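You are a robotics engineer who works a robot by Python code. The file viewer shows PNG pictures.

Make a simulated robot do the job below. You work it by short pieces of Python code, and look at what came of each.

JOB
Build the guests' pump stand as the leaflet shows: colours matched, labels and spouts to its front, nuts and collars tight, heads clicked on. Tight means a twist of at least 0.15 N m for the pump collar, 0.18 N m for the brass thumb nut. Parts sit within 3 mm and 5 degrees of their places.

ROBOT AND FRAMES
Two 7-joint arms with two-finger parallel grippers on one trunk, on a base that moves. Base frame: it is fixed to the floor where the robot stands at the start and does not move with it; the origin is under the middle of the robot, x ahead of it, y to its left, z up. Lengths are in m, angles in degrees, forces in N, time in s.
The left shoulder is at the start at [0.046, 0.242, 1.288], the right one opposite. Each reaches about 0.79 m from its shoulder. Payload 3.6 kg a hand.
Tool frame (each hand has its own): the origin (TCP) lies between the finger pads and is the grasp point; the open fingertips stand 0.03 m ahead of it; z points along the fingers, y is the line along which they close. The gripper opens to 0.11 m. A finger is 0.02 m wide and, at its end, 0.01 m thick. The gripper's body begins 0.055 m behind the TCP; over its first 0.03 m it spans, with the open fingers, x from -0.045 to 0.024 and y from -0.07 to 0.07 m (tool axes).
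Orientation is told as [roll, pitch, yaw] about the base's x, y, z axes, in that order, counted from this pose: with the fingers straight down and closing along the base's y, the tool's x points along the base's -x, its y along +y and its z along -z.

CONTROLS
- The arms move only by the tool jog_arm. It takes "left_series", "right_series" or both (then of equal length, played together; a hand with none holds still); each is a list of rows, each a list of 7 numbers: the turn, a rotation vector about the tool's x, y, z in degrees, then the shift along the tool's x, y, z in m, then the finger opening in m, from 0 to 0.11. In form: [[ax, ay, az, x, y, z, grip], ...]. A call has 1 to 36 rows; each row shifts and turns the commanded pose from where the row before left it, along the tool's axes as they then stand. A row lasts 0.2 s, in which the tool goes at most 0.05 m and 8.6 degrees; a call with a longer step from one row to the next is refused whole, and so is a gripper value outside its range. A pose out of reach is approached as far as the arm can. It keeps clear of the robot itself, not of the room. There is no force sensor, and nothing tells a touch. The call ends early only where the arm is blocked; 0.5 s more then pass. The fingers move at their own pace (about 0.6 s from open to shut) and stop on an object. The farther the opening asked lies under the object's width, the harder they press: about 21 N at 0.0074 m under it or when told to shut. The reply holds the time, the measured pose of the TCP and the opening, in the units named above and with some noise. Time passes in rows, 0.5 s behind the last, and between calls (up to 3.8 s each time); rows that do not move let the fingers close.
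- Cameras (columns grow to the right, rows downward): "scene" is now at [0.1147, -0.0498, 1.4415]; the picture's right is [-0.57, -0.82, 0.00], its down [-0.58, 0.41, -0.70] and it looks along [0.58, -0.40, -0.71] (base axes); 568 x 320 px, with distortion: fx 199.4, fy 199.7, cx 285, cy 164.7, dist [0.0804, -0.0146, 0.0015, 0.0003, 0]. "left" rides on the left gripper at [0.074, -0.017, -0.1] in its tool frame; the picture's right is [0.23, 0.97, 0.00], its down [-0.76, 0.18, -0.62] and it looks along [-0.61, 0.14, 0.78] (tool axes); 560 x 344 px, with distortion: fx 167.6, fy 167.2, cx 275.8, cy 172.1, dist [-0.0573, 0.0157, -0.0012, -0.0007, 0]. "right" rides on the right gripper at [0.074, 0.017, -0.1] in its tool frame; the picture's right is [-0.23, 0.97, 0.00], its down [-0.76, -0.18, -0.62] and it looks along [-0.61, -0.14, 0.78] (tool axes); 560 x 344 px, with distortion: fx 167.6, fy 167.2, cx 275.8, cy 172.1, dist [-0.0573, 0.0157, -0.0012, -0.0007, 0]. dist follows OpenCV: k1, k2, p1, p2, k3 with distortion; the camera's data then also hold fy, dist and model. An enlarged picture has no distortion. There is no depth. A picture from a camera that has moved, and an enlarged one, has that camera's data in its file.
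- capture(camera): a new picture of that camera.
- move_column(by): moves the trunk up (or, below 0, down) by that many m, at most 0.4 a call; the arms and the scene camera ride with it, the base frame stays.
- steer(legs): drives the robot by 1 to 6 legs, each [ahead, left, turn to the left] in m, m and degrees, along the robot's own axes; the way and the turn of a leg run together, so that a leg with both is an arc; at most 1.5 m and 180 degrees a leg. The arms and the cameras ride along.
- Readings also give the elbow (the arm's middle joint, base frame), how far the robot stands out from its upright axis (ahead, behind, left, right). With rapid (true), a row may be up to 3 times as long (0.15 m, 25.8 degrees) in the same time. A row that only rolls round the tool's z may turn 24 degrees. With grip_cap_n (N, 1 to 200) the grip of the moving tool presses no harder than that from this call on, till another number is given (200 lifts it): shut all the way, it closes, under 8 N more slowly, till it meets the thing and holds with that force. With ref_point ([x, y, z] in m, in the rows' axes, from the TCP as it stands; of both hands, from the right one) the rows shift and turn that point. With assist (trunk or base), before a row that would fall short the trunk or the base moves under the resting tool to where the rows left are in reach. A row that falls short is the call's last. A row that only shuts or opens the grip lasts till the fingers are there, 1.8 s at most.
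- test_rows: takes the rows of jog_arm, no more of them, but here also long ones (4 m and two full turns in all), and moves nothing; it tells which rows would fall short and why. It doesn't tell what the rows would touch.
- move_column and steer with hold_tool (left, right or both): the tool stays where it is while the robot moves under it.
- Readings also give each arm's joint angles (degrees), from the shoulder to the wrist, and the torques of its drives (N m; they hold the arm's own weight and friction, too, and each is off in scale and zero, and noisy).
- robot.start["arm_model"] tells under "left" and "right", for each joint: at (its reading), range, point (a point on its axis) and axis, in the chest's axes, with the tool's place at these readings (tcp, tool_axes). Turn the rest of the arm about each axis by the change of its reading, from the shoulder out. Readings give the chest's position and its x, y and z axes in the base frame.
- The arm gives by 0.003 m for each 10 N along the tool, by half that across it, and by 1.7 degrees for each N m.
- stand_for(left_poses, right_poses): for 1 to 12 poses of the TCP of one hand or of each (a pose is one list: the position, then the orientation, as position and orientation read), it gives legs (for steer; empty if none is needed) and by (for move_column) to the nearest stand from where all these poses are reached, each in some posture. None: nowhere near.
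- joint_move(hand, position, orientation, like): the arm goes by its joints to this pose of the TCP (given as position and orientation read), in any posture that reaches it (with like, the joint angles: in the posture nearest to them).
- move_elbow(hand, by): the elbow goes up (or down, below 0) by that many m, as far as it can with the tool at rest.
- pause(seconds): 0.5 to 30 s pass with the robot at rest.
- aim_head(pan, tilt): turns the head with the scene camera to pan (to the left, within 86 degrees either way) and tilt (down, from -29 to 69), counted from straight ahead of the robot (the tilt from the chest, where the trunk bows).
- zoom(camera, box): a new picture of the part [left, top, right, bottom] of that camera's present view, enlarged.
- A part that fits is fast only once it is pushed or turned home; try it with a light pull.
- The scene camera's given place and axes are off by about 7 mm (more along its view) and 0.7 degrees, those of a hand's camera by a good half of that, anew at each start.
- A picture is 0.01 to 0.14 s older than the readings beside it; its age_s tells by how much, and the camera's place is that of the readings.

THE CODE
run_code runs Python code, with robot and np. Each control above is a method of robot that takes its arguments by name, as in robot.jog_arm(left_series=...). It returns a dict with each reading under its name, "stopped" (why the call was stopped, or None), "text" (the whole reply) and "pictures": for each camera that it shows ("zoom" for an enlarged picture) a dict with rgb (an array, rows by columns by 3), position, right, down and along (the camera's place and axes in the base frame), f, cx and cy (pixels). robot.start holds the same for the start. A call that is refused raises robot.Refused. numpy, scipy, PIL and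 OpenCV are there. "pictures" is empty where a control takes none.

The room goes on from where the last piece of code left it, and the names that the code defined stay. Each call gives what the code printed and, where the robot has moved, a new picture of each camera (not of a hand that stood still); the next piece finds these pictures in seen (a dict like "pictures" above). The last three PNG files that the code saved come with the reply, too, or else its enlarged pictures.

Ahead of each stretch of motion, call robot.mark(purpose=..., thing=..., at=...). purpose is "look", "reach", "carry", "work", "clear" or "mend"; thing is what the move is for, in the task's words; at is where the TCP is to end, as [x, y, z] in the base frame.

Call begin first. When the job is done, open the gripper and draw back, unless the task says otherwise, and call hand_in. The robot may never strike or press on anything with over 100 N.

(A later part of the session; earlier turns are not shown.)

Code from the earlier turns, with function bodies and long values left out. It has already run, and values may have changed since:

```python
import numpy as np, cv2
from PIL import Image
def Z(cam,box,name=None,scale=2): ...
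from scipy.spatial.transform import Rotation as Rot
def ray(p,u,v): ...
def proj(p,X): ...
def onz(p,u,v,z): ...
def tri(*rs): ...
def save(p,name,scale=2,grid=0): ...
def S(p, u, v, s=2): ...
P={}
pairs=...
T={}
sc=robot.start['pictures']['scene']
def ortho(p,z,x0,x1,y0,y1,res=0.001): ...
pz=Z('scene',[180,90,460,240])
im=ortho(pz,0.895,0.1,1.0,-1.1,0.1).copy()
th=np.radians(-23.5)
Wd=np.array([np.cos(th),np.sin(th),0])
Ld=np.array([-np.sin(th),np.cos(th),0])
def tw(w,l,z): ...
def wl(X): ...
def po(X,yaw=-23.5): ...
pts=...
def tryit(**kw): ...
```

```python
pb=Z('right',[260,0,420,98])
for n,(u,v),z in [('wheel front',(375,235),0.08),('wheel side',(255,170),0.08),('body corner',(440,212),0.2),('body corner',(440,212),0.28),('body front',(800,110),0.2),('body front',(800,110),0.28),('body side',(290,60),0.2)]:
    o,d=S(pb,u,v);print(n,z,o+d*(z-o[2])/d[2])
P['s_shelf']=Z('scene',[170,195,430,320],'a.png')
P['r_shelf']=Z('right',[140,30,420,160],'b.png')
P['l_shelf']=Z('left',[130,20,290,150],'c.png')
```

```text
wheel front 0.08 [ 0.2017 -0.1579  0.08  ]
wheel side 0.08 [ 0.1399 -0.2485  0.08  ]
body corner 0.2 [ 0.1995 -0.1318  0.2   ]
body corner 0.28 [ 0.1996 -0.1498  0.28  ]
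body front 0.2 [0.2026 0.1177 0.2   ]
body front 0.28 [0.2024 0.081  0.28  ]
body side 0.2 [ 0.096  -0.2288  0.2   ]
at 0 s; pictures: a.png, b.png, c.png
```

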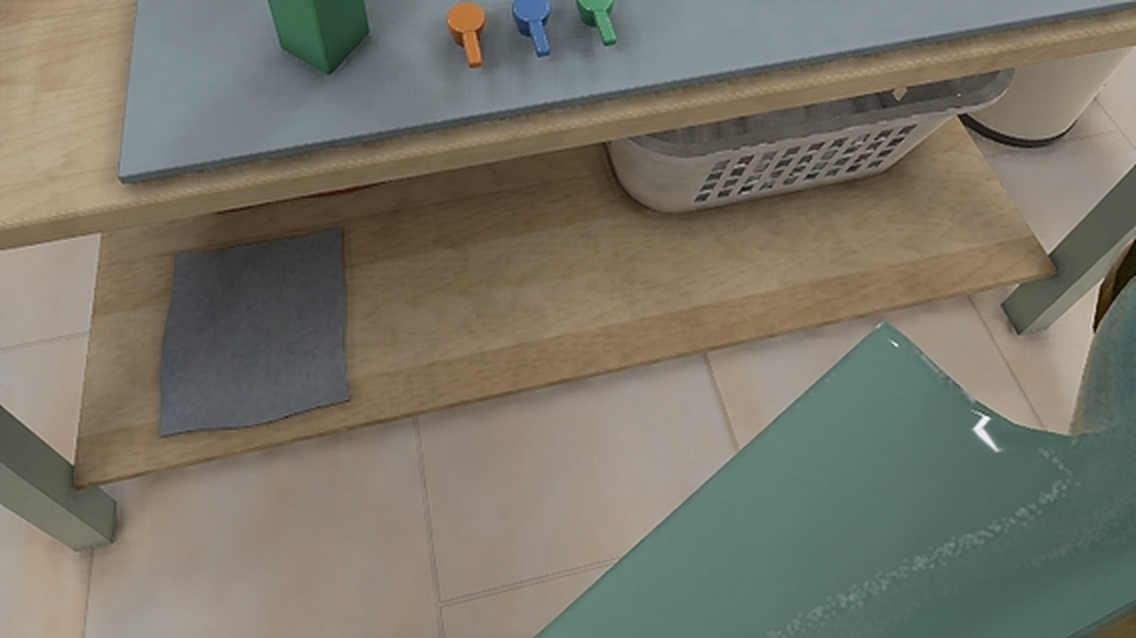

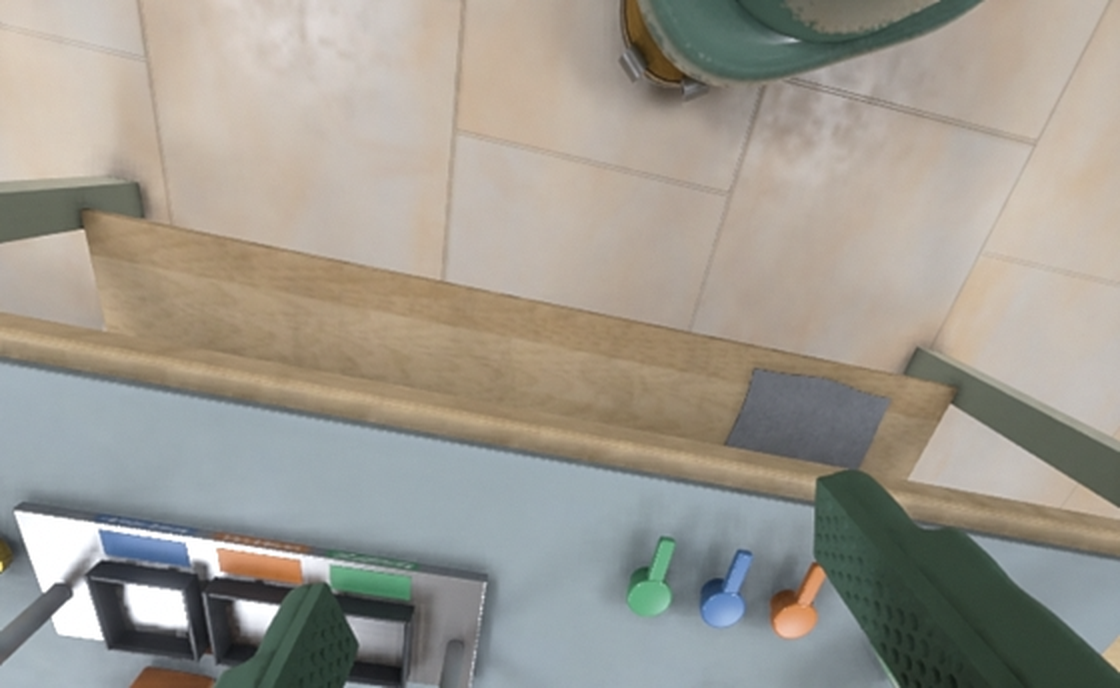

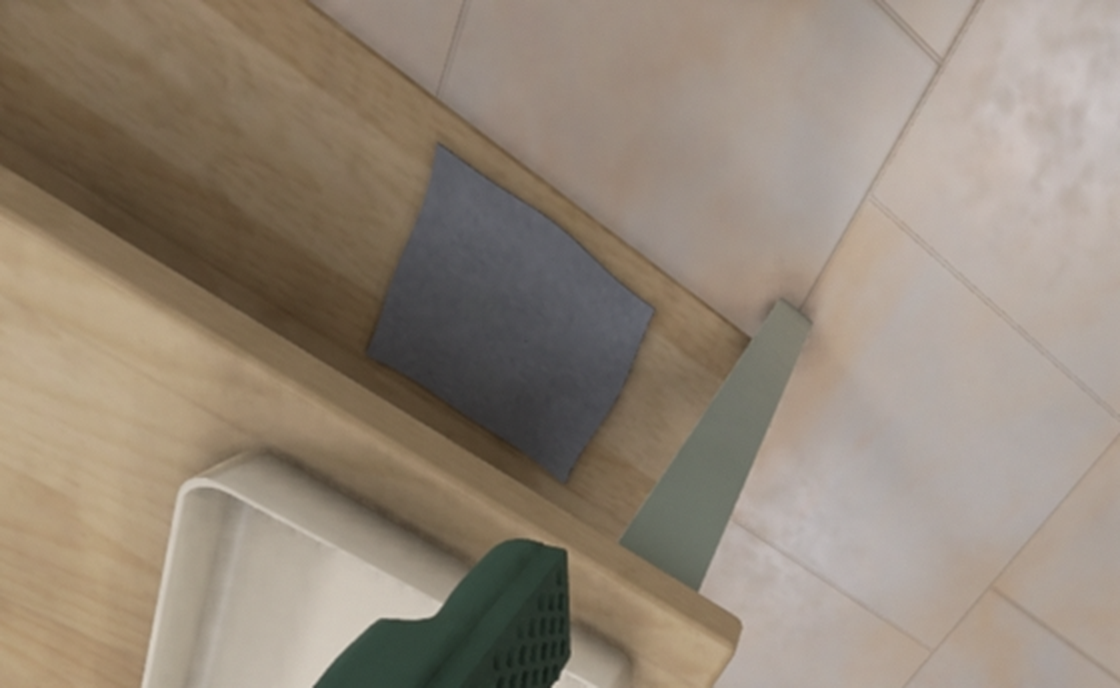

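```python
X,e=tri(S(P['s_shelf'],350,401),S(P['r_shelf'],753,369),S(P['l_shelf'],439,144));print(X,e,wl(X))
X,e=tri(S(P['s_shelf'],160,436),S(P['r_shelf'],890,398),S(P['l_shelf'],654,312));print(X,e,wl(X))
X,e=tri(S(P['s_shelf'],1056,268),S(P['r_shelf'],82,211));print(X,e,wl(X))
X,e=tri(S(P['s_shelf'],75,484),S(P['r_shelf'],957,388));print(X,e,wl(X))
AM=robot.start['arm_model']
def fk(q,hand='right',full=False):
    m=AM[hand];R=np.eye(3);t=np.zeros(3);ps=[];ax=[]
    for i in range(7):
        a=np.array(m['axis'][i]);a=a/np.linalg.norm(a);p=np.array(m['point'][i])
        ps.append(R@p+t);ax.append(R@a)
        Ri=Rot.from_rotvec(a*np.radians(q[i]-m['at'][i])).as_matrix()
        t=R@(p-Ri@p)+t;R=R@Ri
    X=R@np.array(m['tcp'])+t;Rt=R@np.array(m['tool_axes']).T
    return (X,Rt,np.array(ps),np.array(ax)) if full else (X,Rt)
X,Rt,ps,ax=fk(AM['right']['at'],full=True)
print(np.linalg.norm(ps[3]-ps[1]),np.linalg.norm(ps[5]-ps[3]),[np.degrees(np.arccos(ax[i]@ax[i+1])) for i in range(6)])
for q4 in [2,10,20,30,40,60,90,136]:
    q=list(AM['right']['at']);q[3]=q4;X,Rt,ps,ax=fk(q,full=True);print(q4,np.linalg.norm(ps[5]-ps[1]))
```

```text
[ 0.5382 -0.107   0.2   ] [0.005949641274168931, 0.00982453077095709, 0.00627043892789939] [0.5362 0.1165 0.2   ]
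[0.6362 0.1066 0.2001] [0.004527151833673297, 0.00721625534233769, 0.005091975047656226] [0.541  0.3515 0.2001]
[ 0.1215 -1.0421  0.1423] [0.0012735896371798257, 0.001273589637179793] [ 0.527  -0.9073  0.1423]
[0.6571 0.2184 0.1759] [0.0034151243922975307, 0.0034151243922974283] [0.5156 0.4623 0.1759]
0.3133960114615372 0.2894608954591276 [np.float64(90.0), np.float64(89.99860317538602), np.float64(89.99927006171741), np.float64(90.00105076258171), np.float64(59.99024873927638), np.float64(59.98640389991275)]
2 0.6009566788754623
10 0.6028287727946086
20 0.6010456570354484
30 0.5946955330415663
40 0.5838269670818723
60 0.5489010916130477
90 0.46578856434577054
136 0.279678176779805
at 0 s; pictures: none, as the robot has not moved
```

```python
r=robot.capture(camera='right');print(r.keys());print(r['text'])
for i in range(3):
    r=robot.capture(camera='right');p=r['pictures']['right'];print(p['position'],p['along'],p['right'])
    r=robot.capture(camera='scene');p=r['pictures']['scene'];print(p['position'],p['along'])
def tiles(cam,x0,y0,x1,y1,w=94,ov=0.75):
    h=int(round(w*(320/568 if cam=='scene' else 344/560)));out=[]
    nx=max(1,int(np.ceil((x1-x0-w)/(w*ov)))+1);ny=max(1,int(np.ceil((y1-y0-h)/(h*ov)))+1)
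    for y in np.linspace(y0,y1-h,ny):
        for x in np.linspace(x0,x1-w,nx):
            out.append(Z(cam,[int(x),int(y),int(x)+w,int(y)+h]))
    return out
V={}
V['s0']=tiles('scene',195,108,440,215)
V['r0']=tiles('right',110,120,380,230)
print(len(V['s0']),len(V['r0']))
Z('right',[340,150,420,200],'a.png')
```

```text
dict_keys(['stopped', 'text', 'taken', 'pictures'])
taken
[ 0.1999 -0.3708  1.2649] [ 0.6072 -0.1434 -0.7815] [ 0.2277  0.9737 -0.0019]
[ 0.1147 -0.0498  1.4415] [ 0.5765 -0.4029 -0.7109]
[ 0.1999 -0.3708  1.2649] [ 0.6072 -0.1434 -0.7815] [ 0.2277  0.9737 -0.0019]
[ 0.1147 -0.0498  1.4415] [ 0.5765 -0.4029 -0.7109]
[ 0.1999 -0.3708  1.2649] [ 0.6072 -0.1434 -0.7815] [ 0.2277  0.9737 -0.0019]
[ 0.1147 -0.0498  1.4415] [ 0.5765 -0.4029 -0.7109]
12 12
at 0 s; pictures: a.png
```

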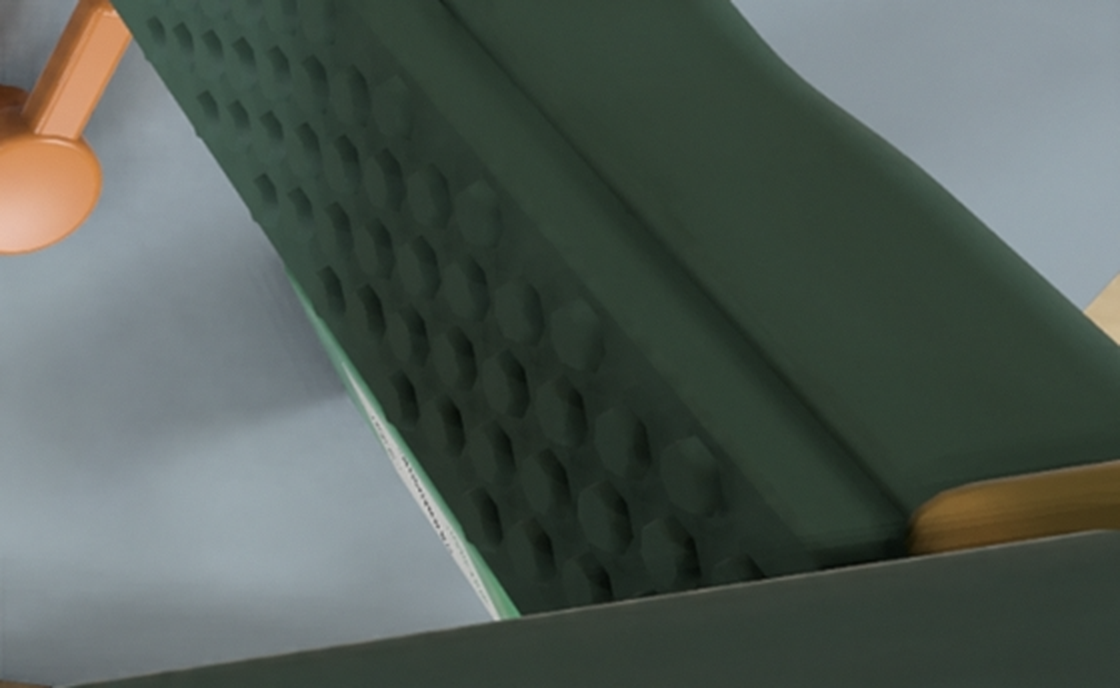

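```python
D=tw(0.225,-0.29,0)[:2];t=np.radians(-23.5)
c,s=np.cos(-t/2),np.sin(-t/2);al=np.array([[c,-s],[s,c]])@D/(np.sin(t/2)/(t/2))
print(D,al)
robot.mark(purpose='reach',thing='the bottles',at=list(map(float,tw(0.498,-0.678,1.164))))
r=robot.steer(legs=[[float(al[0]),float(al[1]),-23.5]]);print(r['text'])
r=robot.aim_head(pan=3,tilt=48);print(r['text'])
last=r
```

```text
[ 0.0907 -0.3557] [ 0.1624 -0.3321]
time: 3.0
left_position: [0.6844, -0.228, 1.1501]
left_orientation: [0.0, -0.1, -23.7]
left_gripper_width: 0.1098
left_joint angles: [89.0, 56.9, -73.4, 91.3, 133.4, -128.3, 79.7]
left_joint torques: [16.33, -0.27, 6.31, 0.57, 0.07, 0.22, 0.11]
left_elbow: [0.5082, -0.0022, 1.2809]
right_position: [0.1864, -0.8213, 1.1646]
right_orientation: [-0.1, 0.0, -23.7]
right_gripper_width: 0.1099
right_joint angles: [20.2, 121.9, -17.9, 136.2, -90.7, 81.7, -171.0]
right_joint torques: [4.51, 6.79, 5.17, -2.91, -0.04, -0.02, 0.04]
right_elbow: [-0.0848, -0.836, 1.4478]
trunk travel left (down, up): [-0.403, 0.36]
robot x, y, heading: [0.091, -0.3526, -23.9]
stands out: [0.541, 0.307, 0.559, 0.589]
chest position: [0.1167, -0.3657, 1.29]
chest axes: [[0.9129, -0.4018, -0.0712], [0.4028, 0.9153, -0.0004], [0.0654, -0.0283, 0.9975]]
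head pan, tilt: [-34.9, 45.3]
time: 4.4
left_position: [0.6844, -0.2285, 1.1502]
left_orientation: [0.0, -0.1, -23.7]
left_gripper_width: 0.1098
left_joint angles: [89.0, 56.9, -73.4, 91.2, 133.4, -128.3, 79.7]
left_joint torques: [16.13, -0.1, 6.04, 0.63, 0.07, 0.19, 0.17]
left_elbow: [0.5082, -0.0022, 1.2809]
right_position: [0.1864, -0.8217, 1.1644]
right_orientation: [-0.1, 0.0, -23.7]
right_gripper_width: 0.1099
right_joint angles: [20.2, 121.9, -17.9, 136.2, -90.7, 81.7, -171.0]
right_joint torques: [4.47, 6.54, 5.19, -2.97, 0.07, 0.01, 0.01]
right_elbow: [-0.0848, -0.836, 1.4478]
trunk travel left (down, up): [-0.403, 0.36]
robot x, y, heading: [0.091, -0.3526, -23.9]
stands out: [0.541, 0.307, 0.558, 0.589]
chest position: [0.1167, -0.3662, 1.29]
chest axes: [[0.9129, -0.4018, -0.0714], [0.4028, 0.9153, 0.0], [0.0653, -0.0287, 0.9975]]
head pan, tilt: [3.0, 48.0]
at 4 s; pictures: scene, right, left
```

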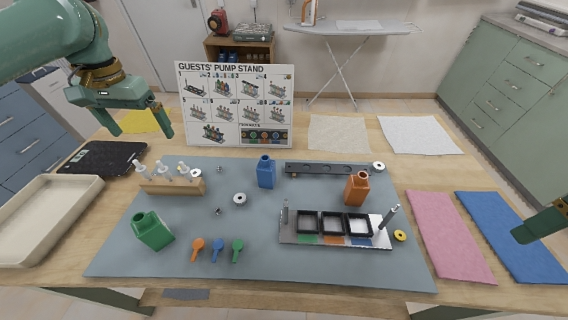

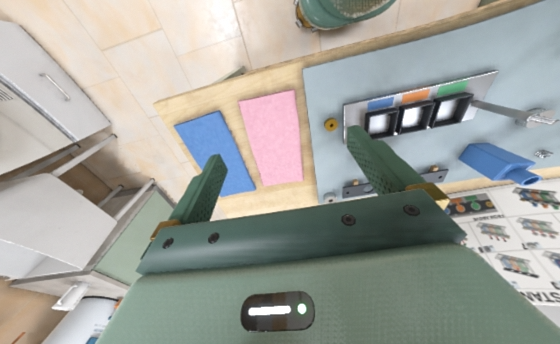

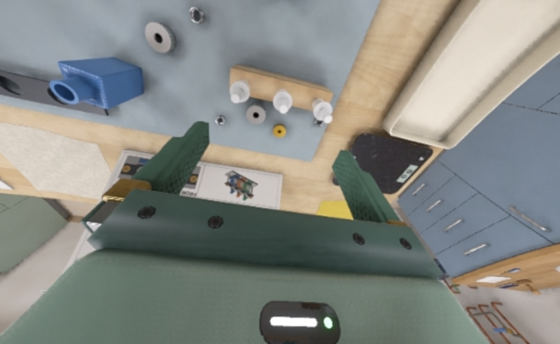

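```python
V['s1']=tiles('scene',120,148,420,270)
V['r1']=tiles('right',310,65,560,210)
V['l1']=tiles('left',30,0,345,150)
V1={k:robot.capture(camera=k)['pictures'][k] for k in ['scene','right','left']}
P['s1_base']=Z('scene',[272,185,412,264],'a.png')
P['r1_base']=Z('right',[320,55,560,202],'b.png')
P['l1_a']=Z('left',[30,0,220,117],'c.png')
```

```text
at 4 s; pictures: a.png, b.png, c.png
```

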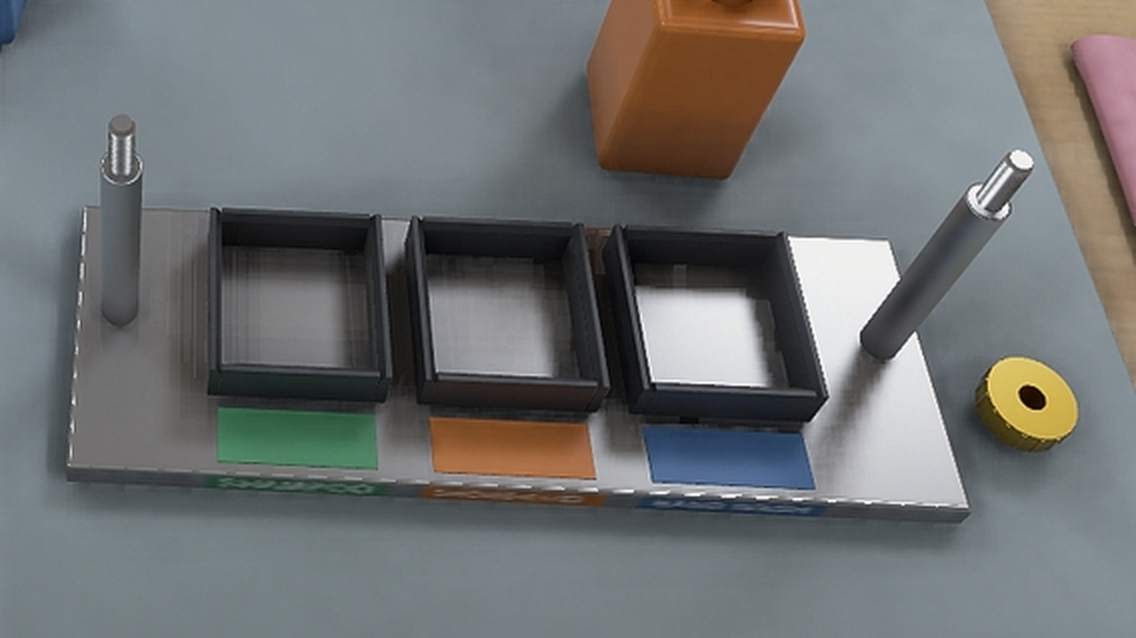

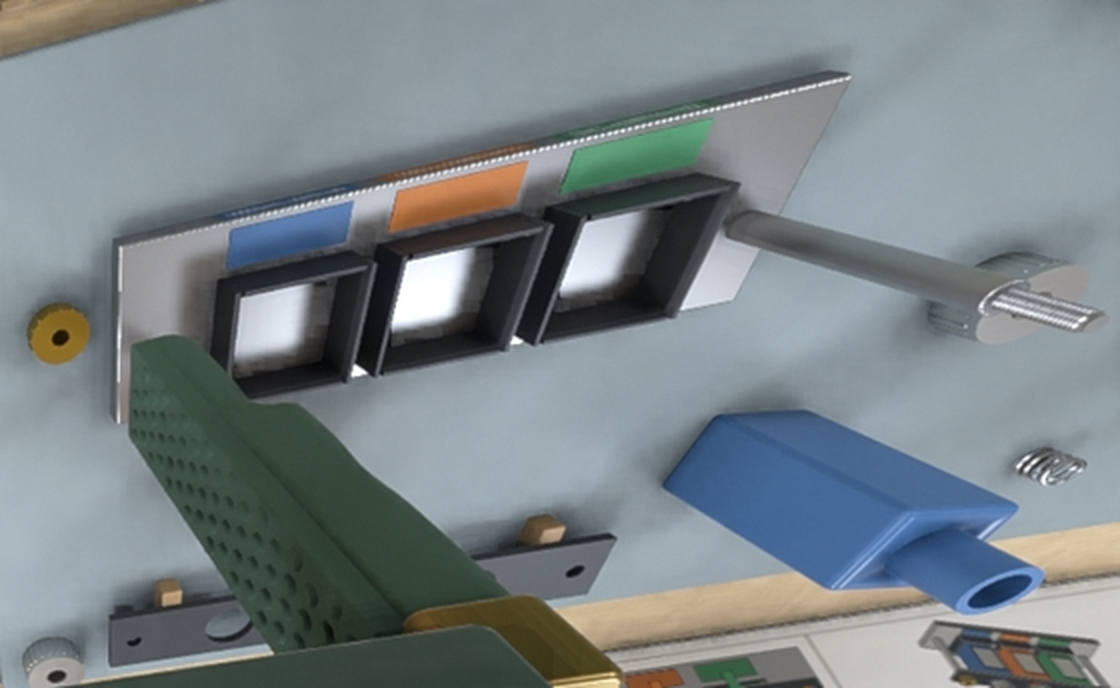

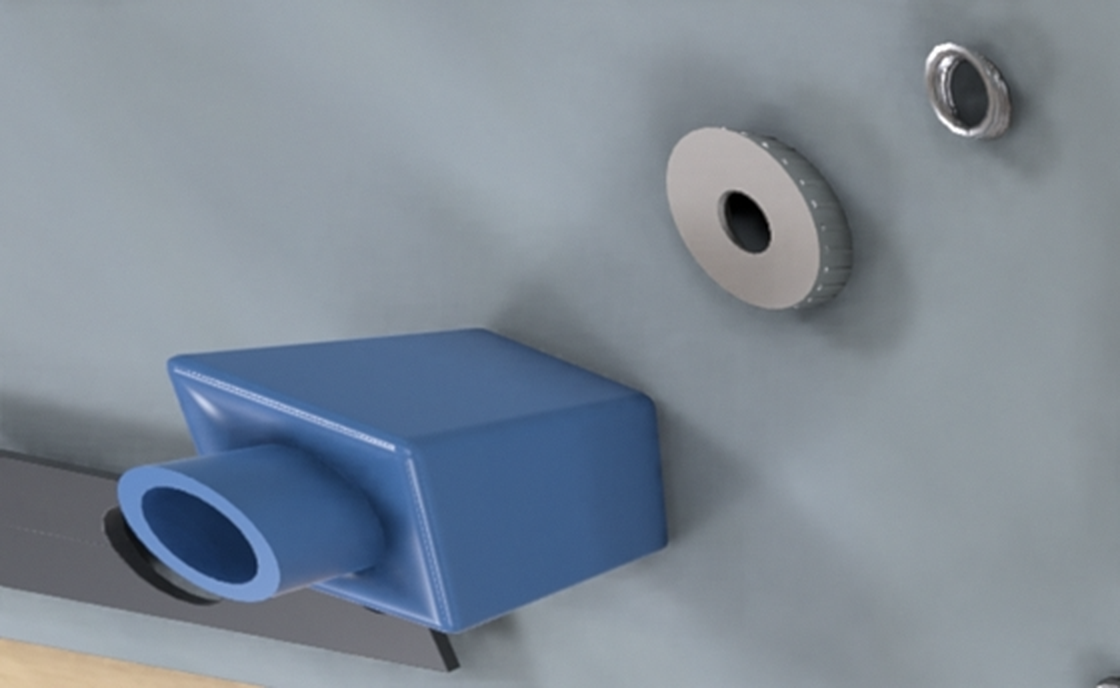

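```python
P['s1_left']=Z('scene',[122,150,262,229],'a.png')
P['l1_b']=Z('left',[200,55,345,144],'b.png')
P['s1_bar']=Z('scene',[250,145,392,225],'c.png')
```

```text
at 4 s; pictures: a.png, b.png, c.png
```

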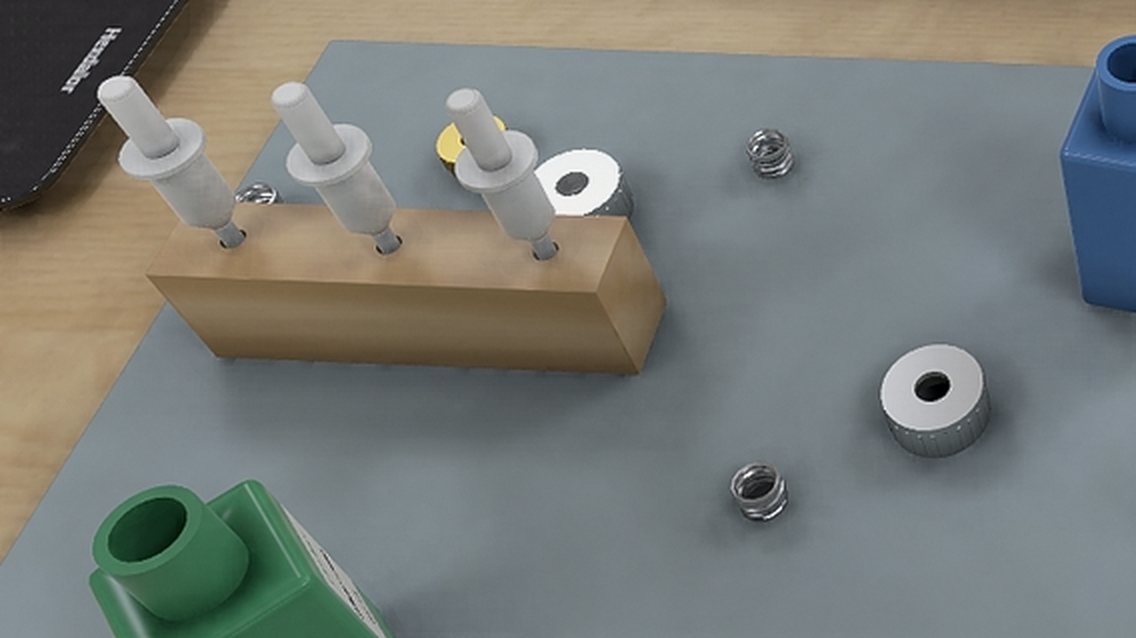

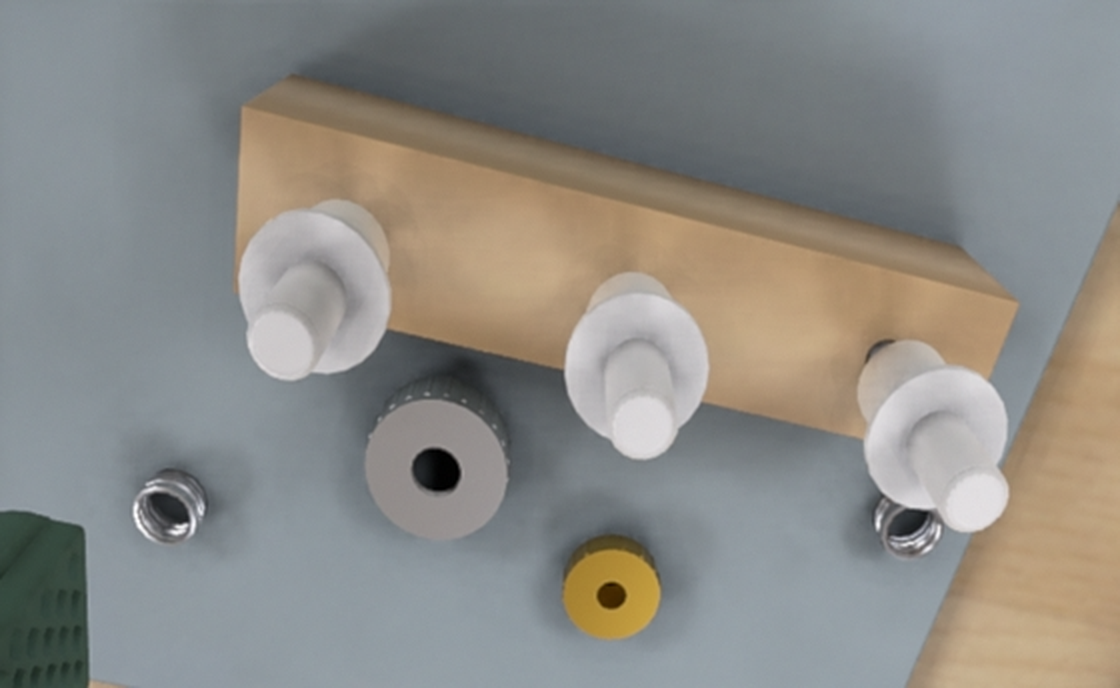

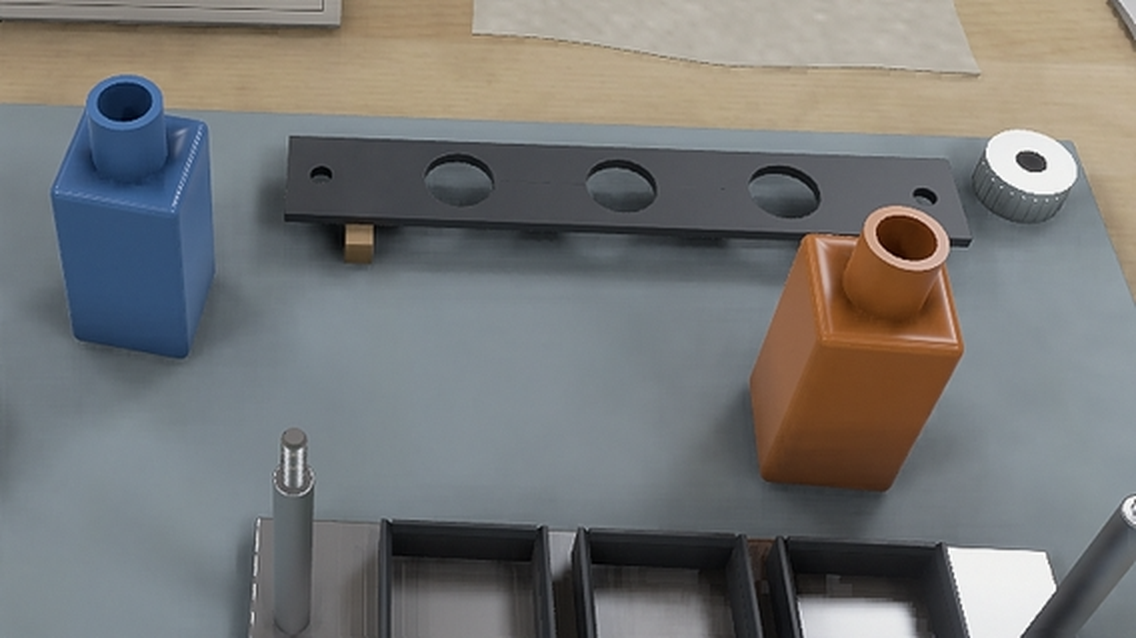

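```python
P['s1_heads']=Z('scene',[122,198,262,277],'a.png')
for i,t in enumerate(V['s0']):print(i,t['cx'],t['cy'],t['f'])
save(V['s0'][0],'b.png');save(V['s0'][1],'c.png')
```

```text
0 540.6 341.6 1209.6
1 241.9 341.6 1209.6
2 -55.6 341.6 1209.6
3 -354.5 341.7 1216.9
4 539.1 178.8 1202.4
5 242.1 178.6 1204.2
6 -54.1 178.6 1204.2
7 -353.1 178.9 1213.2
8 540.6 16.3 1209.6
9 241.9 16.3 1209.6
10 -55.6 16.3 1209.6
11 -354.3 16.8 1216.9
at 4 s; pictures: a.png, b.png, c.png
```

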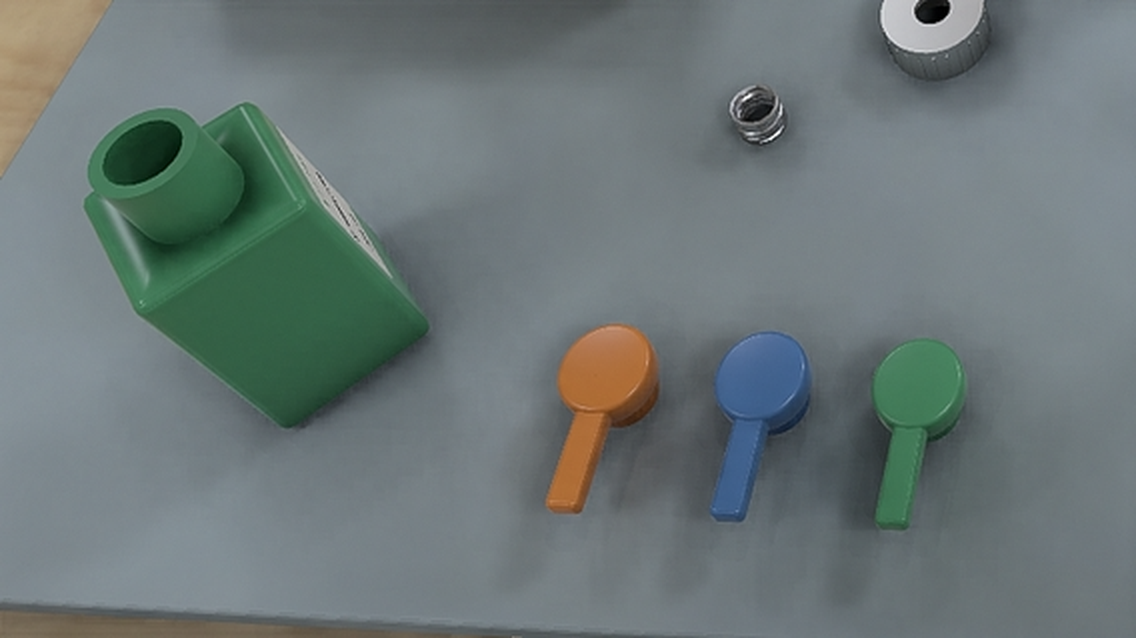

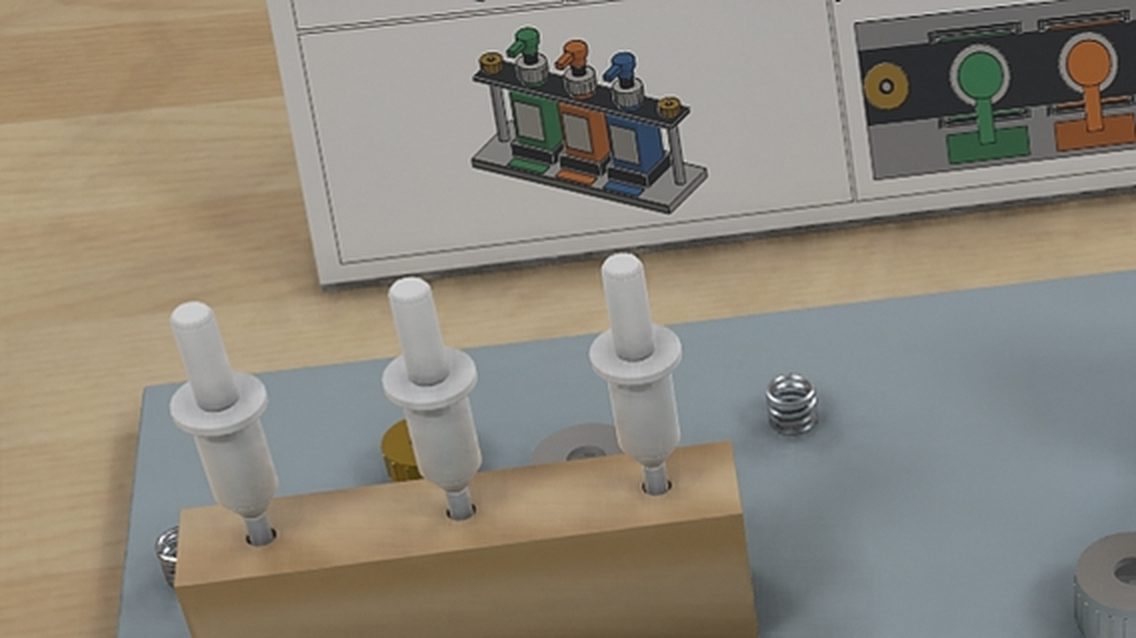

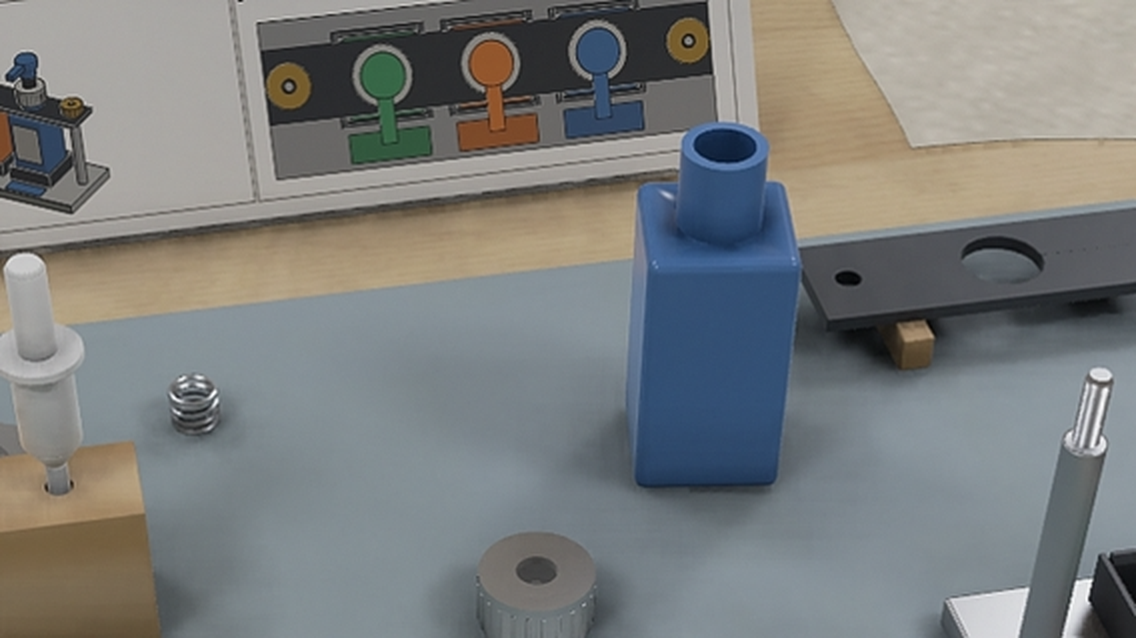

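```python
from scipy.optimize import least_squares
CAMN={'s':'scene','r':'right','l':'left'}
def camR(p):
    M=np.stack([p['right'],p['down'],p['along']],1);U,_,Vt=np.linalg.svd(M);return U@Vt
def nxy(p,u,v,s=2):
    u=(u+.5)/s-.5;v=(v+.5)/s-.5
    return np.array([(u-p['cx'])/p['f'],(v-p['cy'])/p['f']])
VP={k:(np.array(V[k][0]['position']),camR(V[k][0])) for k in V}
OBS=[]
def ob(view,p,d):
    for k,(u,v) in d.items():OBS.append((view,k,nxy(p,u,v)))
ob('s0',P['s_base'],dict(postL=(237,146),postR=(948,54),nutR=(955,317),oFL=(507,460),oFR=(639,440),oBL=(485,423),oBR=(616,405),bFL=(683,433),bFR=(816,413),bBL=(662,396),bBR=(788,379),gFL=(322,489),gFR=(459,468),barL=(22,63)))
ob('r0',P['r_base'],dict(postL=(897,528),postR=(173,443),nutR=(241,218),gFL=(863,246),gFR=(748,230),gBL=(861,279),oFL=(706,224),oFR=(587,205),oBL=(708,255),oBR=(591,238),bFL=(541,199),bFR=(416,179),bBL=(547,231),bBR=(426,213),colR=(365,572),neckO=(414,600)))
ob('s1',P['s1_base'],dict(postL=(122,124),postR=(1020,160),nutR=(1032,397),gFL=(218,461),gFR=(377,469),gBL=(219,408),gBR=(375,415),oFL=(433,471),oFR=(595,479),oBL=(430,417),oBR=(588,424),bFL=(652,481),bFR=(815,489),bBL=(643,426),bBR=(803,433)))
ob('r1',P['r1_base'],dict(postL=(1090,322),nutR=(60,338),gFL=(713,119),gFR=(572,151),gBL=(696,164),gBR=(560,193),oFL=(529,161),oFR=(397,191),oBL=(518,203),oBR=(389,231),bFL=(354,201),bFR=(230,230),bBL=(347,241),bBR=(226,269),neckB=(999,590),barL=(575,571),barR=(134,641),colR=(56,676)))
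ob('s0',P['s_mid'],dict(colM=(663,158),hg=(822,417),hb=(676,439),ho=(526,463),neckG=(147,260),blkFRt=(328,111),blkFRb=(343,217),blkBRt=(322,51)))
ob('r0',P['r_mid'],dict(colM=(415,474),hg=(450,239),hb=(565,256),ho=(678,274)))
ob('l1',P['l1_a'],dict(colM=(744,221),neckB=(198,534)))
ob('l1',P['l1_b'],dict(colL=(436,469),nutL=(611,595),blkFRt=(243,107),blkFRb=(293,74),blkFLt=(1019,301),blkFLb=(960,246),p3=(280,345),p2=(642,427),p1=(976,499)))
ob('s1',P['s1_left'],dict(colM=(932,386),colL=(572,184),blkFRt=(597,292),blkFRb=(638,375),blkFLt=(146,273),blkFLb=(216,356),blkBRt=(626,217),p1=(117,90),p2=(289,95),p3=(463,100),neckG=(147,530),nutL=(470,142)))
ob('s1',P['s1_bar'],dict(neckB=(125,100),neckO=(906,238),colR=(1031,161),barL=(321,174),barR=(924,195)))
ob('s1',P['s1_heads'],dict(ho=(607,369),hb=(762,377),hg=(918,384)))
ob('s0',V['s0'][0],dict(p1=(192,314),p2=(410,290),p3=(622,265),blkFLt=(176,586),colL=(588,455)))
ob('s0',V['s0'][1],dict(neckB=(724,145)))
CAL={c:np.zeros(6) for c in 'srl'}
def pose(view,cal=None,dv=None):
    t,R=VP[view];c=(cal or CAL)[view[0]]
    R2=R@Rot.from_rotvec(c[:3]).as_matrix();t2=t+R@c[3:]
    if dv is not None:R2=Rot.from_rotvec(dv[:3]).as_matrix()@R2;t2=t2+dv[3:]
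    return t2,R2
names=sorted({o[1] for o in OBS});views=sorted({o[0] for o in OBS})
X0={}
for n in names:
    rs=[]
    for v,k,xy in OBS:
        if k==n:t,R=pose(v);d=R@np.r_[xy,1];rs.append((t,d/np.linalg.norm(d)))
    X0[n]=tri(*rs)[0]
SIG={'s':np.r_[[np.radians(.5)]*3,.004,.004,.007],'r':np.r_[[np.radians(.3)]*3,.0025,.0025,.004],'l':np.r_[[np.radians(.3)]*3,.0025,.0025,.004]}
def unpack(x):
    cal={c:x[6*i:6*i+6] for i,c in enumerate('srl')};o=18
    dv={v:x[o+6*i:o+6*i+6] for i,v in enumerate(views)};o+=6*len(views)
    return cal,dv,{n:x[o+3*i:o+3*i+3] for i,n in enumerate(names)}
def res(x):
    cal,dv,X=unpack(x);ps={v:pose(v,cal,dv[v]) for v in views};r=[]
    for v,k,xy in OBS:
        t,R=ps[v];c=R.T@(X[k]-t);r+=list((c[:2]/c[2]-xy)/0.001)
    for c in cal:r+=list(cal[c]/SIG[c])
    for v in dv:r+=list(dv[v]/np.r_[[.0007]*3,[.0004]*3])
    z=[X[n][2] for n in names if len(n)==3 and n[0] in 'gob' and n[1] in 'FB']
    r+=list((np.array(z)-np.mean(z))/0.0002)
    for g in [['neckB','neckG','neckO'],['colL','colM','colR'],['nutL','nutR'],['postL','postR'],['hg','hb','ho'],['barL','barR']]:
        z=[X[n][2] for n in g];r+=list((np.array(z)-np.mean(z))/0.0002)
    return np.array(r)
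x0=np.r_[np.zeros(18+6*len(views)),np.concatenate([X0[n] for n in names])]
s=least_squares(res,x0,loss='soft_l1',x_scale=0.001)
cal,dv,XP=unpack(s.x);r=res(s.x)
print('rms',np.sqrt(np.mean(r[:2*len(OBS)]**2)))
for i,o in enumerate(OBS):
    if np.hypot(*r[2*i:2*i+2])>2:print(o[:2],r[2*i:2*i+2])
C=np.linalg.inv(s.jac.T@s.jac);sd=np.sqrt(np.diag(C))
for i,c in enumerate('srl'):print(c,np.degrees(cal[c][:3]),cal[c][3:]*1000,'+-',np.degrees(sd[6*i:6*i+3]),sd[6*i+3:6*i+6]*1000)
for v in dv:print(v,np.degrees(dv[v][:3]),dv[v][3:]*1000)
for i,n in enumerate(names):print(n,XP[n],wl(XP[n]),sd[18+6*len(views)+3*i:][:3]*1000)
CAL={c:cal[c].copy() for c in cal}
```

```text
rms 0.6636938533028404
('r0', 'oFR') [-1.9622 -0.7907]
('r1', 'gFR') [2.8766 0.0429]
('r1', 'gBL') [-2.2609 -0.9794]
('r1', 'oBL') [-2.8297 -0.3623]
('s0', 'hb') [0.8366 2.4118]
('s0', 'ho') [0.9781 1.9035]
s [ 0.1662  0.3304 -0.0525] [-1.666  -0.613  -1.8898] +- [0.1399 0.098  0.0869] [1.884  1.9494 2.5047]
r [ 0.3307 -0.022   0.0483] [-5.0623  0.7253  0.156 ] +- [0.1497 0.0775 0.0835] [1.5596 1.7249 2.5013]
l [-0.4015 -0.2092  0.1365] [0.0989 0.5822 5.276 ] +- [0.2986 0.1902 0.1461] [1.7449 1.8099 2.9973]
l1 [-0.0018 -0.0041 -0.0037] [ 0.0312 -0.0032 -0.0159]
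r0 [ 0.0105 -0.0036 -0.0016] [ 0.0401 -0.0218  0.0108]
r1 [-0.0053  0.0107  0.0007] [-0.0506 -0.0188 -0.0008]
s0 [-0.0068  0.0098  0.0004] [-0.1487 -0.1096 -0.0815]
s1 [ 0.0071 -0.0081 -0.0019] [0.1242 0.1612 0.0878]
bBL [ 0.3524 -0.6441  0.9104] [ 0.58   -0.4501  0.9104] [1.7866 1.7063 2.6927]
bBR [ 0.3321 -0.6921  0.9102] [ 0.5805 -0.5022  0.9102] [1.7872 1.7125 2.6892]
bFL [ 0.3366 -0.6371  0.9103] [ 0.5627 -0.45    0.9103] [1.7663 1.68   2.6871]
bFR [ 0.3159 -0.6849  0.9102] [ 0.5627 -0.5021  0.9102] [1.7629 1.6939 2.6877]
barL [ 0.6382 -0.5829  0.9172] [ 0.8176 -0.2801  0.9172] [2.131  1.9227 2.8392]
barR [ 0.5349 -0.8213  0.9172] [ 0.818  -0.5399  0.9172] [2.1442 2.0411 2.8446]
blkBRt [ 0.6658 -0.3026  0.9519] [ 0.7312 -0.0121  0.9519] [2.6396 1.8754 3.3969]
blkFLb [ 0.6998 -0.1348  0.9001] [0.6956 0.1554 0.9001] [2.2209 1.9326 3.2692]
blkFLt [ 0.7005 -0.1342  0.9524] [0.6959 0.1562 0.9524] [2.0688 1.8487 3.0338]
blkFRb [ 0.634  -0.2882  0.8976] [ 0.6963 -0.0115  0.8976] [1.9933 1.791  2.8867]
blkFRt [ 0.6345 -0.2886  0.9509] [ 0.697  -0.0117  0.9509] [1.8994 1.7722 2.8603]
colL [ 0.7241 -0.276   0.9176] [0.7741 0.0356 0.9176] [2.1462 1.8723 2.7709]
colM [ 0.574  -0.395   0.9176] [ 0.6839 -0.1334  0.9176] [1.936  1.7825 2.7576]
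colR [ 0.5347 -0.8773  0.9176] [ 0.8402 -0.5913  0.9176] [2.1061 2.1295 2.7694]
gBL [ 0.4085 -0.516   0.9104] [ 0.5804 -0.3103  0.9104] [1.8229 1.7148 2.6941]
gBR [ 0.3877 -0.5635  0.9103] [ 0.5802 -0.3622  0.9103] [1.7978 1.6917 2.6888]
gFL [ 0.3923 -0.5093  0.9102] [ 0.5629 -0.3106  0.9102] [1.7926 1.6705 2.6861]
gFR [ 0.372  -0.5568  0.9101] [ 0.5631 -0.3622  0.9101] [1.7723 1.7004 2.6979]
hb [ 0.4564 -0.3152  0.9201] [ 0.5443 -0.1071  0.9201] [1.8141 1.7073 2.8146]
hg [ 0.4369 -0.3607  0.9201] [ 0.5445 -0.1566  0.9201] [1.7831 1.6853 2.813 ]
ho [ 0.4765 -0.2696  0.9201] [ 0.5445 -0.0573  0.9201] [1.8505 1.743  2.8145]
neckB [ 0.6119 -0.4933  1.0201] [ 0.7578 -0.2084  1.0201] [1.9203 1.8654 2.7083]
neckG [ 0.5341 -0.1793  1.0201] [0.5613 0.0486 1.0201] [1.8591 1.728  2.7064]
neckO [ 0.4573 -0.7214  1.0202] [ 0.707  -0.4793  1.0202] [1.9163 1.9353 2.7126]
nutL [ 0.7698 -0.2366  0.9137] [0.8003 0.09   0.9137] [2.3734 1.9348 2.7484]
nutR [ 0.3144 -0.7693  0.9137] [ 0.5951 -0.5801  0.9137] [1.8058 1.7738 2.7349]
oBL [ 0.3805 -0.5797  0.9105] [ 0.5801 -0.3799  0.9105] [1.7909 1.7047 2.6963]
oBR [ 0.3598 -0.6273  0.9103] [ 0.5801 -0.4318  0.9103] [1.7866 1.6942 2.6874]
oFL [ 0.3646 -0.5729  0.9103] [ 0.5628 -0.38    0.9103] [1.7677 1.6685 2.6859]
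oFR [ 0.3439 -0.6205  0.9102] [ 0.5628 -0.4319  0.9102] [1.7674 1.6951 2.6906]
p1 [ 0.7076 -0.1631  1.0344] [0.714  0.1326 1.0344] [2.0053 1.7964 2.9682]
p2 [ 0.6847 -0.2181  1.0342] [0.7149 0.073  1.0342] [1.9131 1.7619 2.9066]
p3 [ 0.6608 -0.2732  1.0347] [0.7149 0.013  1.0347] [1.8624 1.7712 2.8747]
postL [ 0.4537 -0.4983  1.0263] [ 0.6148 -0.2761  1.0263] [1.8034 1.7157 2.6468]
postR [ 0.3503 -0.7378  1.0264] [ 0.6155 -0.5369  1.0264] [1.8194 1.8797 2.6607]
at 4 s; pictures: none, as the robot has not moved
```

```python
from scipy.ndimage import map_coordinates, gaussian_filter1d
DV={}
def vpose(v):return pose(v,CAL,DV.get(v))
def vn(v,X):
    t,R=vpose(v);c=(np.atleast_2d(X)-t)@R;return c[:,:2]/c[:,2:3]
def vray(v,xy):
    t,R=vpose(v);xy=np.atleast_2d(xy);d=np.c_[xy,np.ones(len(xy))]@R.T;return t,d/np.linalg.norm(d,axis=1,keepdims=True)
def vonz(v,xy,z):
    t,d=vray(v,xy);return t+d*((z-t[2])/d[:,2:3])
def vsample(v,xy):
    sh=xy.shape[:-1];xy=xy.reshape(-1,2);out=np.zeros((len(xy),3));best=np.full(len(xy),-1e9)
    for p in V[v]:
        h,w=p['rgb'].shape[:2];u=xy[:,0]*p['f']+p['cx'];vv=xy[:,1]*p['f']+p['cy']
        m=np.minimum(np.minimum(u,w-1-u),np.minimum(vv,h-1-vv));sc=np.where(m>1,min(p['f'],1000 if v[0]=='s' else 800)+np.minimum(m,60),-2e9)
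        i=sc>best
        if i.any():
            for c in range(3):out[i,c]=map_coordinates(p['rgb'][:,:,c].astype(np.float32),[vv[i],u[i]],order=1)
            best[i]=sc[i]
    out[best<-1e8]=np.nan
    return out.reshape(sh+(3,))
def edges(v,Xs,Ns,rng,pol=0,step=None):
    # search along 3D directions Ns for the strongest colour step; returns offsets (m) and strengths
    t,_=vpose(v);dist=np.linalg.norm(Xs.mean(0)-t);step=step or dist/3000
    s=np.arange(-rng-6*step,rng+6*step,step)
    G=Xs[:,None,:]+Ns[:,None,:]*s[None,:,None]
    I=vsample(v,vn(v,G.reshape(-1,3)).reshape(len(Xs),len(s),2))
    ok=~np.isnan(I).any((1,2));I=np.nan_to_num(I)
    g=gaussian_filter1d(I,2.0,axis=1,order=1,mode='nearest');m=np.linalg.norm(g,axis=2)
    if pol:m=m*(np.sign(g.sum(2))==pol)
    m[:,:5]=0;m[:,-5:]=0
    j=m.argmax(1).clip(1,len(s)-2);i=np.arange(len(Xs));a,b,c=m[i,j-1],m[i,j],m[i,j+1]
    off=s[j]+step*np.clip(0.5*(a-c)/np.minimum(a-2*b+c,-1e-9),-1,1)
    return off,b*ok*(j>5)*(j<len(s)-6)
DBG=[]
def mcirc(v,X,r,rng=0.002,pol=0,arc=(0,360),fixr=False,n=72,thr=1.0,tag=''):
    X=np.array(X,float);a=np.radians(np.linspace(arc[0],arc[1],n,endpoint=False))+th;N=np.c_[np.cos(a),np.sin(a),0*a];r0=r
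    for it,rg in enumerate([rng,rng*.6,min(rng*.5,0.0008)]):
        off,st=edges(v,X+N*r,N,rg,pol);ok=st>thr
        if ok.sum()<10:return None
        Q=X+N*(r+off)[:,None]
        f=lambda p:(np.linalg.norm(Q[ok,:2]-p[:2],axis=1)-(r0 if fixr else p[2]))*1000
        s=least_squares(f,np.r_[X[:2],r],loss='cauchy',f_scale=0.15,x_scale=.001)
        X=np.r_[s.x[:2],X[2]];r=r0 if fixr else s.x[2]
    e=np.abs(f(s.x));inl=(e<0.3).sum()/n
    DBG.append((v,X+N*r,Q[ok],tag))
    return dict(X=X,r=r,inl=inl,med=np.median(e),xy=vn(v,X)[0])
def mline(v,A,B,Nn,rng=0.002,pol=0,n=24,thr=1.0):
    A=np.array(A,float);B=np.array(B,float);Nn=np.array(Nn,float);tt=np.linspace(0,1,n)
    for rg in [rng,min(rng*.5,0.0008)]:
        Xs=A+(B-A)*tt[:,None];off,st=edges(v,Xs,np.tile(Nn,(n,1)),rg,pol);ok=st>thr
        if ok.sum()<6:return None
        f=lambda p:(off[ok]-p[0]*(1-tt[ok])-p[1]*tt[ok])*1000
        s=least_squares(f,[np.median(off[ok])]*2,loss='cauchy',f_scale=.15,x_scale=.001)
        A=A+Nn*s.x[0];B=B+Nn*s.x[1]
    e=np.abs(f(s.x))
    return dict(A=A,B=B,inl=(e<0.3).sum()/n,Q=(Xs+Nn*off[:,None])[ok],Xs=A+(B-A)*tt[:,None])
def mrect(v,Cn,rng=0.002,tag=''):
    Cn=np.array(Cn);c=Cn.mean(0);Ls=[]
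    for i in range(4):
        A,B=Cn[i],Cn[(i+1)%4];d=(B-A)/np.linalg.norm(B-A);Nn=np.cross(d,[0,0,1])
        if Nn@((A+B)/2-c)<0:Nn=-Nn
        L=mline(v,A+d*.003,B-d*.003,Nn,rng)
        if L is None:return None
        Ls.append(L)
    out=[]
    for i in range(4):
        a,b=Ls[i-1],Ls[i];M=np.c_[(a['B']-a['A'])[:2],-(b['B']-b['A'])[:2]];k=np.linalg.solve(M,(b['A']-a['A'])[:2]);out.append((a['A']+(a['B']-a['A'])*k[0],min(a['inl'],b['inl'])))
    DBG.append((v,np.vstack([L['Xs'] for L in Ls]),np.vstack([L['Q'] for L in Ls]),tag))
    return out
def crop(v,Xs,size=280,mar=1.35,pts=[]):
    xy=vn(v,Xs);c=(xy.max(0)+xy.min(0))/2;h=max((xy.max(0)-xy.min(0)).max()/2*mar,0.01)
    g=np.linspace(-h,h,size);G=np.stack(np.meshgrid(g,g),2)+c
    im=np.nan_to_num(vsample(v,G)).astype(np.uint8).copy()
    for Q,col in pts:
        for q in (vn(v,Q)-c+h)/(2*h)*(size-1):cv2.circle(im,(int(round(q[0]*8)),int(round(q[1]*8))),5,col,-1,cv2.LINE_AA,3)
    return im
def montage(ims,name,cols=5):
    if not ims:return
    while len(ims)%cols and len(ims)>cols:ims.append(ims[0]*0)
    Image.fromarray(np.vstack([np.hstack(ims[i:i+cols]) for i in range(0,len(ims),cols)])).save(name)
def showdbg(name='a.png',size=240,cols=6):
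    ims=[]
    for v,Xs,Q,tag in DBG[-36:]:
        im=crop(v,Xs,size,pts=[(Xs[::2],(255,0,0)),(Q[1::2],(0,255,0))]);cv2.putText(im,v+' '+tag,(3,14),0,.5,(255,255,0),1,cv2.LINE_AA);ims.append(im)
    montage(ims,name,cols);DBG.clear()
DV={v:dv[v] for v in dv}
CR={'neck':(0.0098,1),'col':(0.006,1),'nut':(0.004,1),'bar':(0.005,1),'h':(0.015,0)}
MC={}
for v,k,xy in OBS:
    for pre,(r0,pol) in CR.items():
        if k.startswith(pre) and pre!='h':
            m=mcirc(v,vonz(v,xy,XP[k][2])[0],r0,0.0015,pol,tag=k)
            if m:MC[v,k]=m;print(v,k,'r %.2f inl %.2f'%(m['r']*1000,m['inl']),'shift mrad',(m['xy']-xy)*1000)
showdbg()
```

```text
s0 nutR r 4.21 inl 1.00 shift mrad [0.2774 0.4709]
s0 barL r 4.76 inl 0.92 shift mrad [ 0.4885 -0.0315]
r0 nutR r 4.19 inl 1.00 shift mrad [1.2808 1.5791]
r0 colR r 6.50 inl 1.00 shift mrad [-0.2243  1.4883]
r0 neckO r 10.04 inl 1.00 shift mrad [-0.4458  1.6842]
s1 nutR r 4.27 inl 1.00 shift mrad [-0.0244  0.2766]
r1 nutR r 4.26 inl 1.00 shift mrad [ 0.6706 -0.2636]
r1 neckB r 10.06 inl 1.00 shift mrad [0.5615 2.1525]
r1 barL r 4.83 inl 0.82 shift mrad [-0.1128  0.2091]
r1 barR r 4.76 inl 0.72 shift mrad [0.3859 0.0567]
r1 colR r 6.58 inl 1.00 shift mrad [1.025  0.4144]
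s0 colM r 6.65 inl 1.00 shift mrad [0.1379 0.3752]
s0 neckG r 10.03 inl 1.00 shift mrad [0.1805 0.1461]
r0 colM r 6.65 inl 1.00 shift mrad [0.9075 0.5975]
l1 colM r 6.64 inl 0.89 shift mrad [0.3119 1.9703]
l1 neckB r 10.06 inl 1.00 shift mrad [3.0171 2.7387]
l1 colL r 6.06 inl 0.67 shift mrad [0.7313 0.3969]
l1 nutL r 4.19 inl 1.00 shift mrad [0.5515 0.2423]
s1 colM r 6.62 inl 1.00 shift mrad [-0.0336  0.4049]
s1 colL r 6.58 inl 1.00 shift mrad [-0.1971 -0.2866]
s1 neckG r 10.06 inl 1.00 shift mrad [ 0.1575 -0.5279]
s1 nutL r 4.27 inl 0.42 shift mrad [ 0.099  -2.3184]
s1 neckB r 10.03 inl 1.00 shift mrad [-0.3239  1.0867]
s1 neckO r 10.06 inl 1.00 shift mrad [ 0.2693 -0.3248]
s1 colR r 6.60 inl 1.00 shift mrad [0.1527 0.2423]
s1 barL r 4.84 inl 0.97 shift mrad [0.1204 0.5361]
s1 barR r 5.06 inl 1.00 shift mrad [0.5827 1.1305]
s0 colL r 6.68 inl 0.58 shift mrad [-0.8707  1.2072]
s0 neckB r 9.98 inl 1.00 shift mrad [0.2638 0.1127]
at 4 s; pictures: a.png
```

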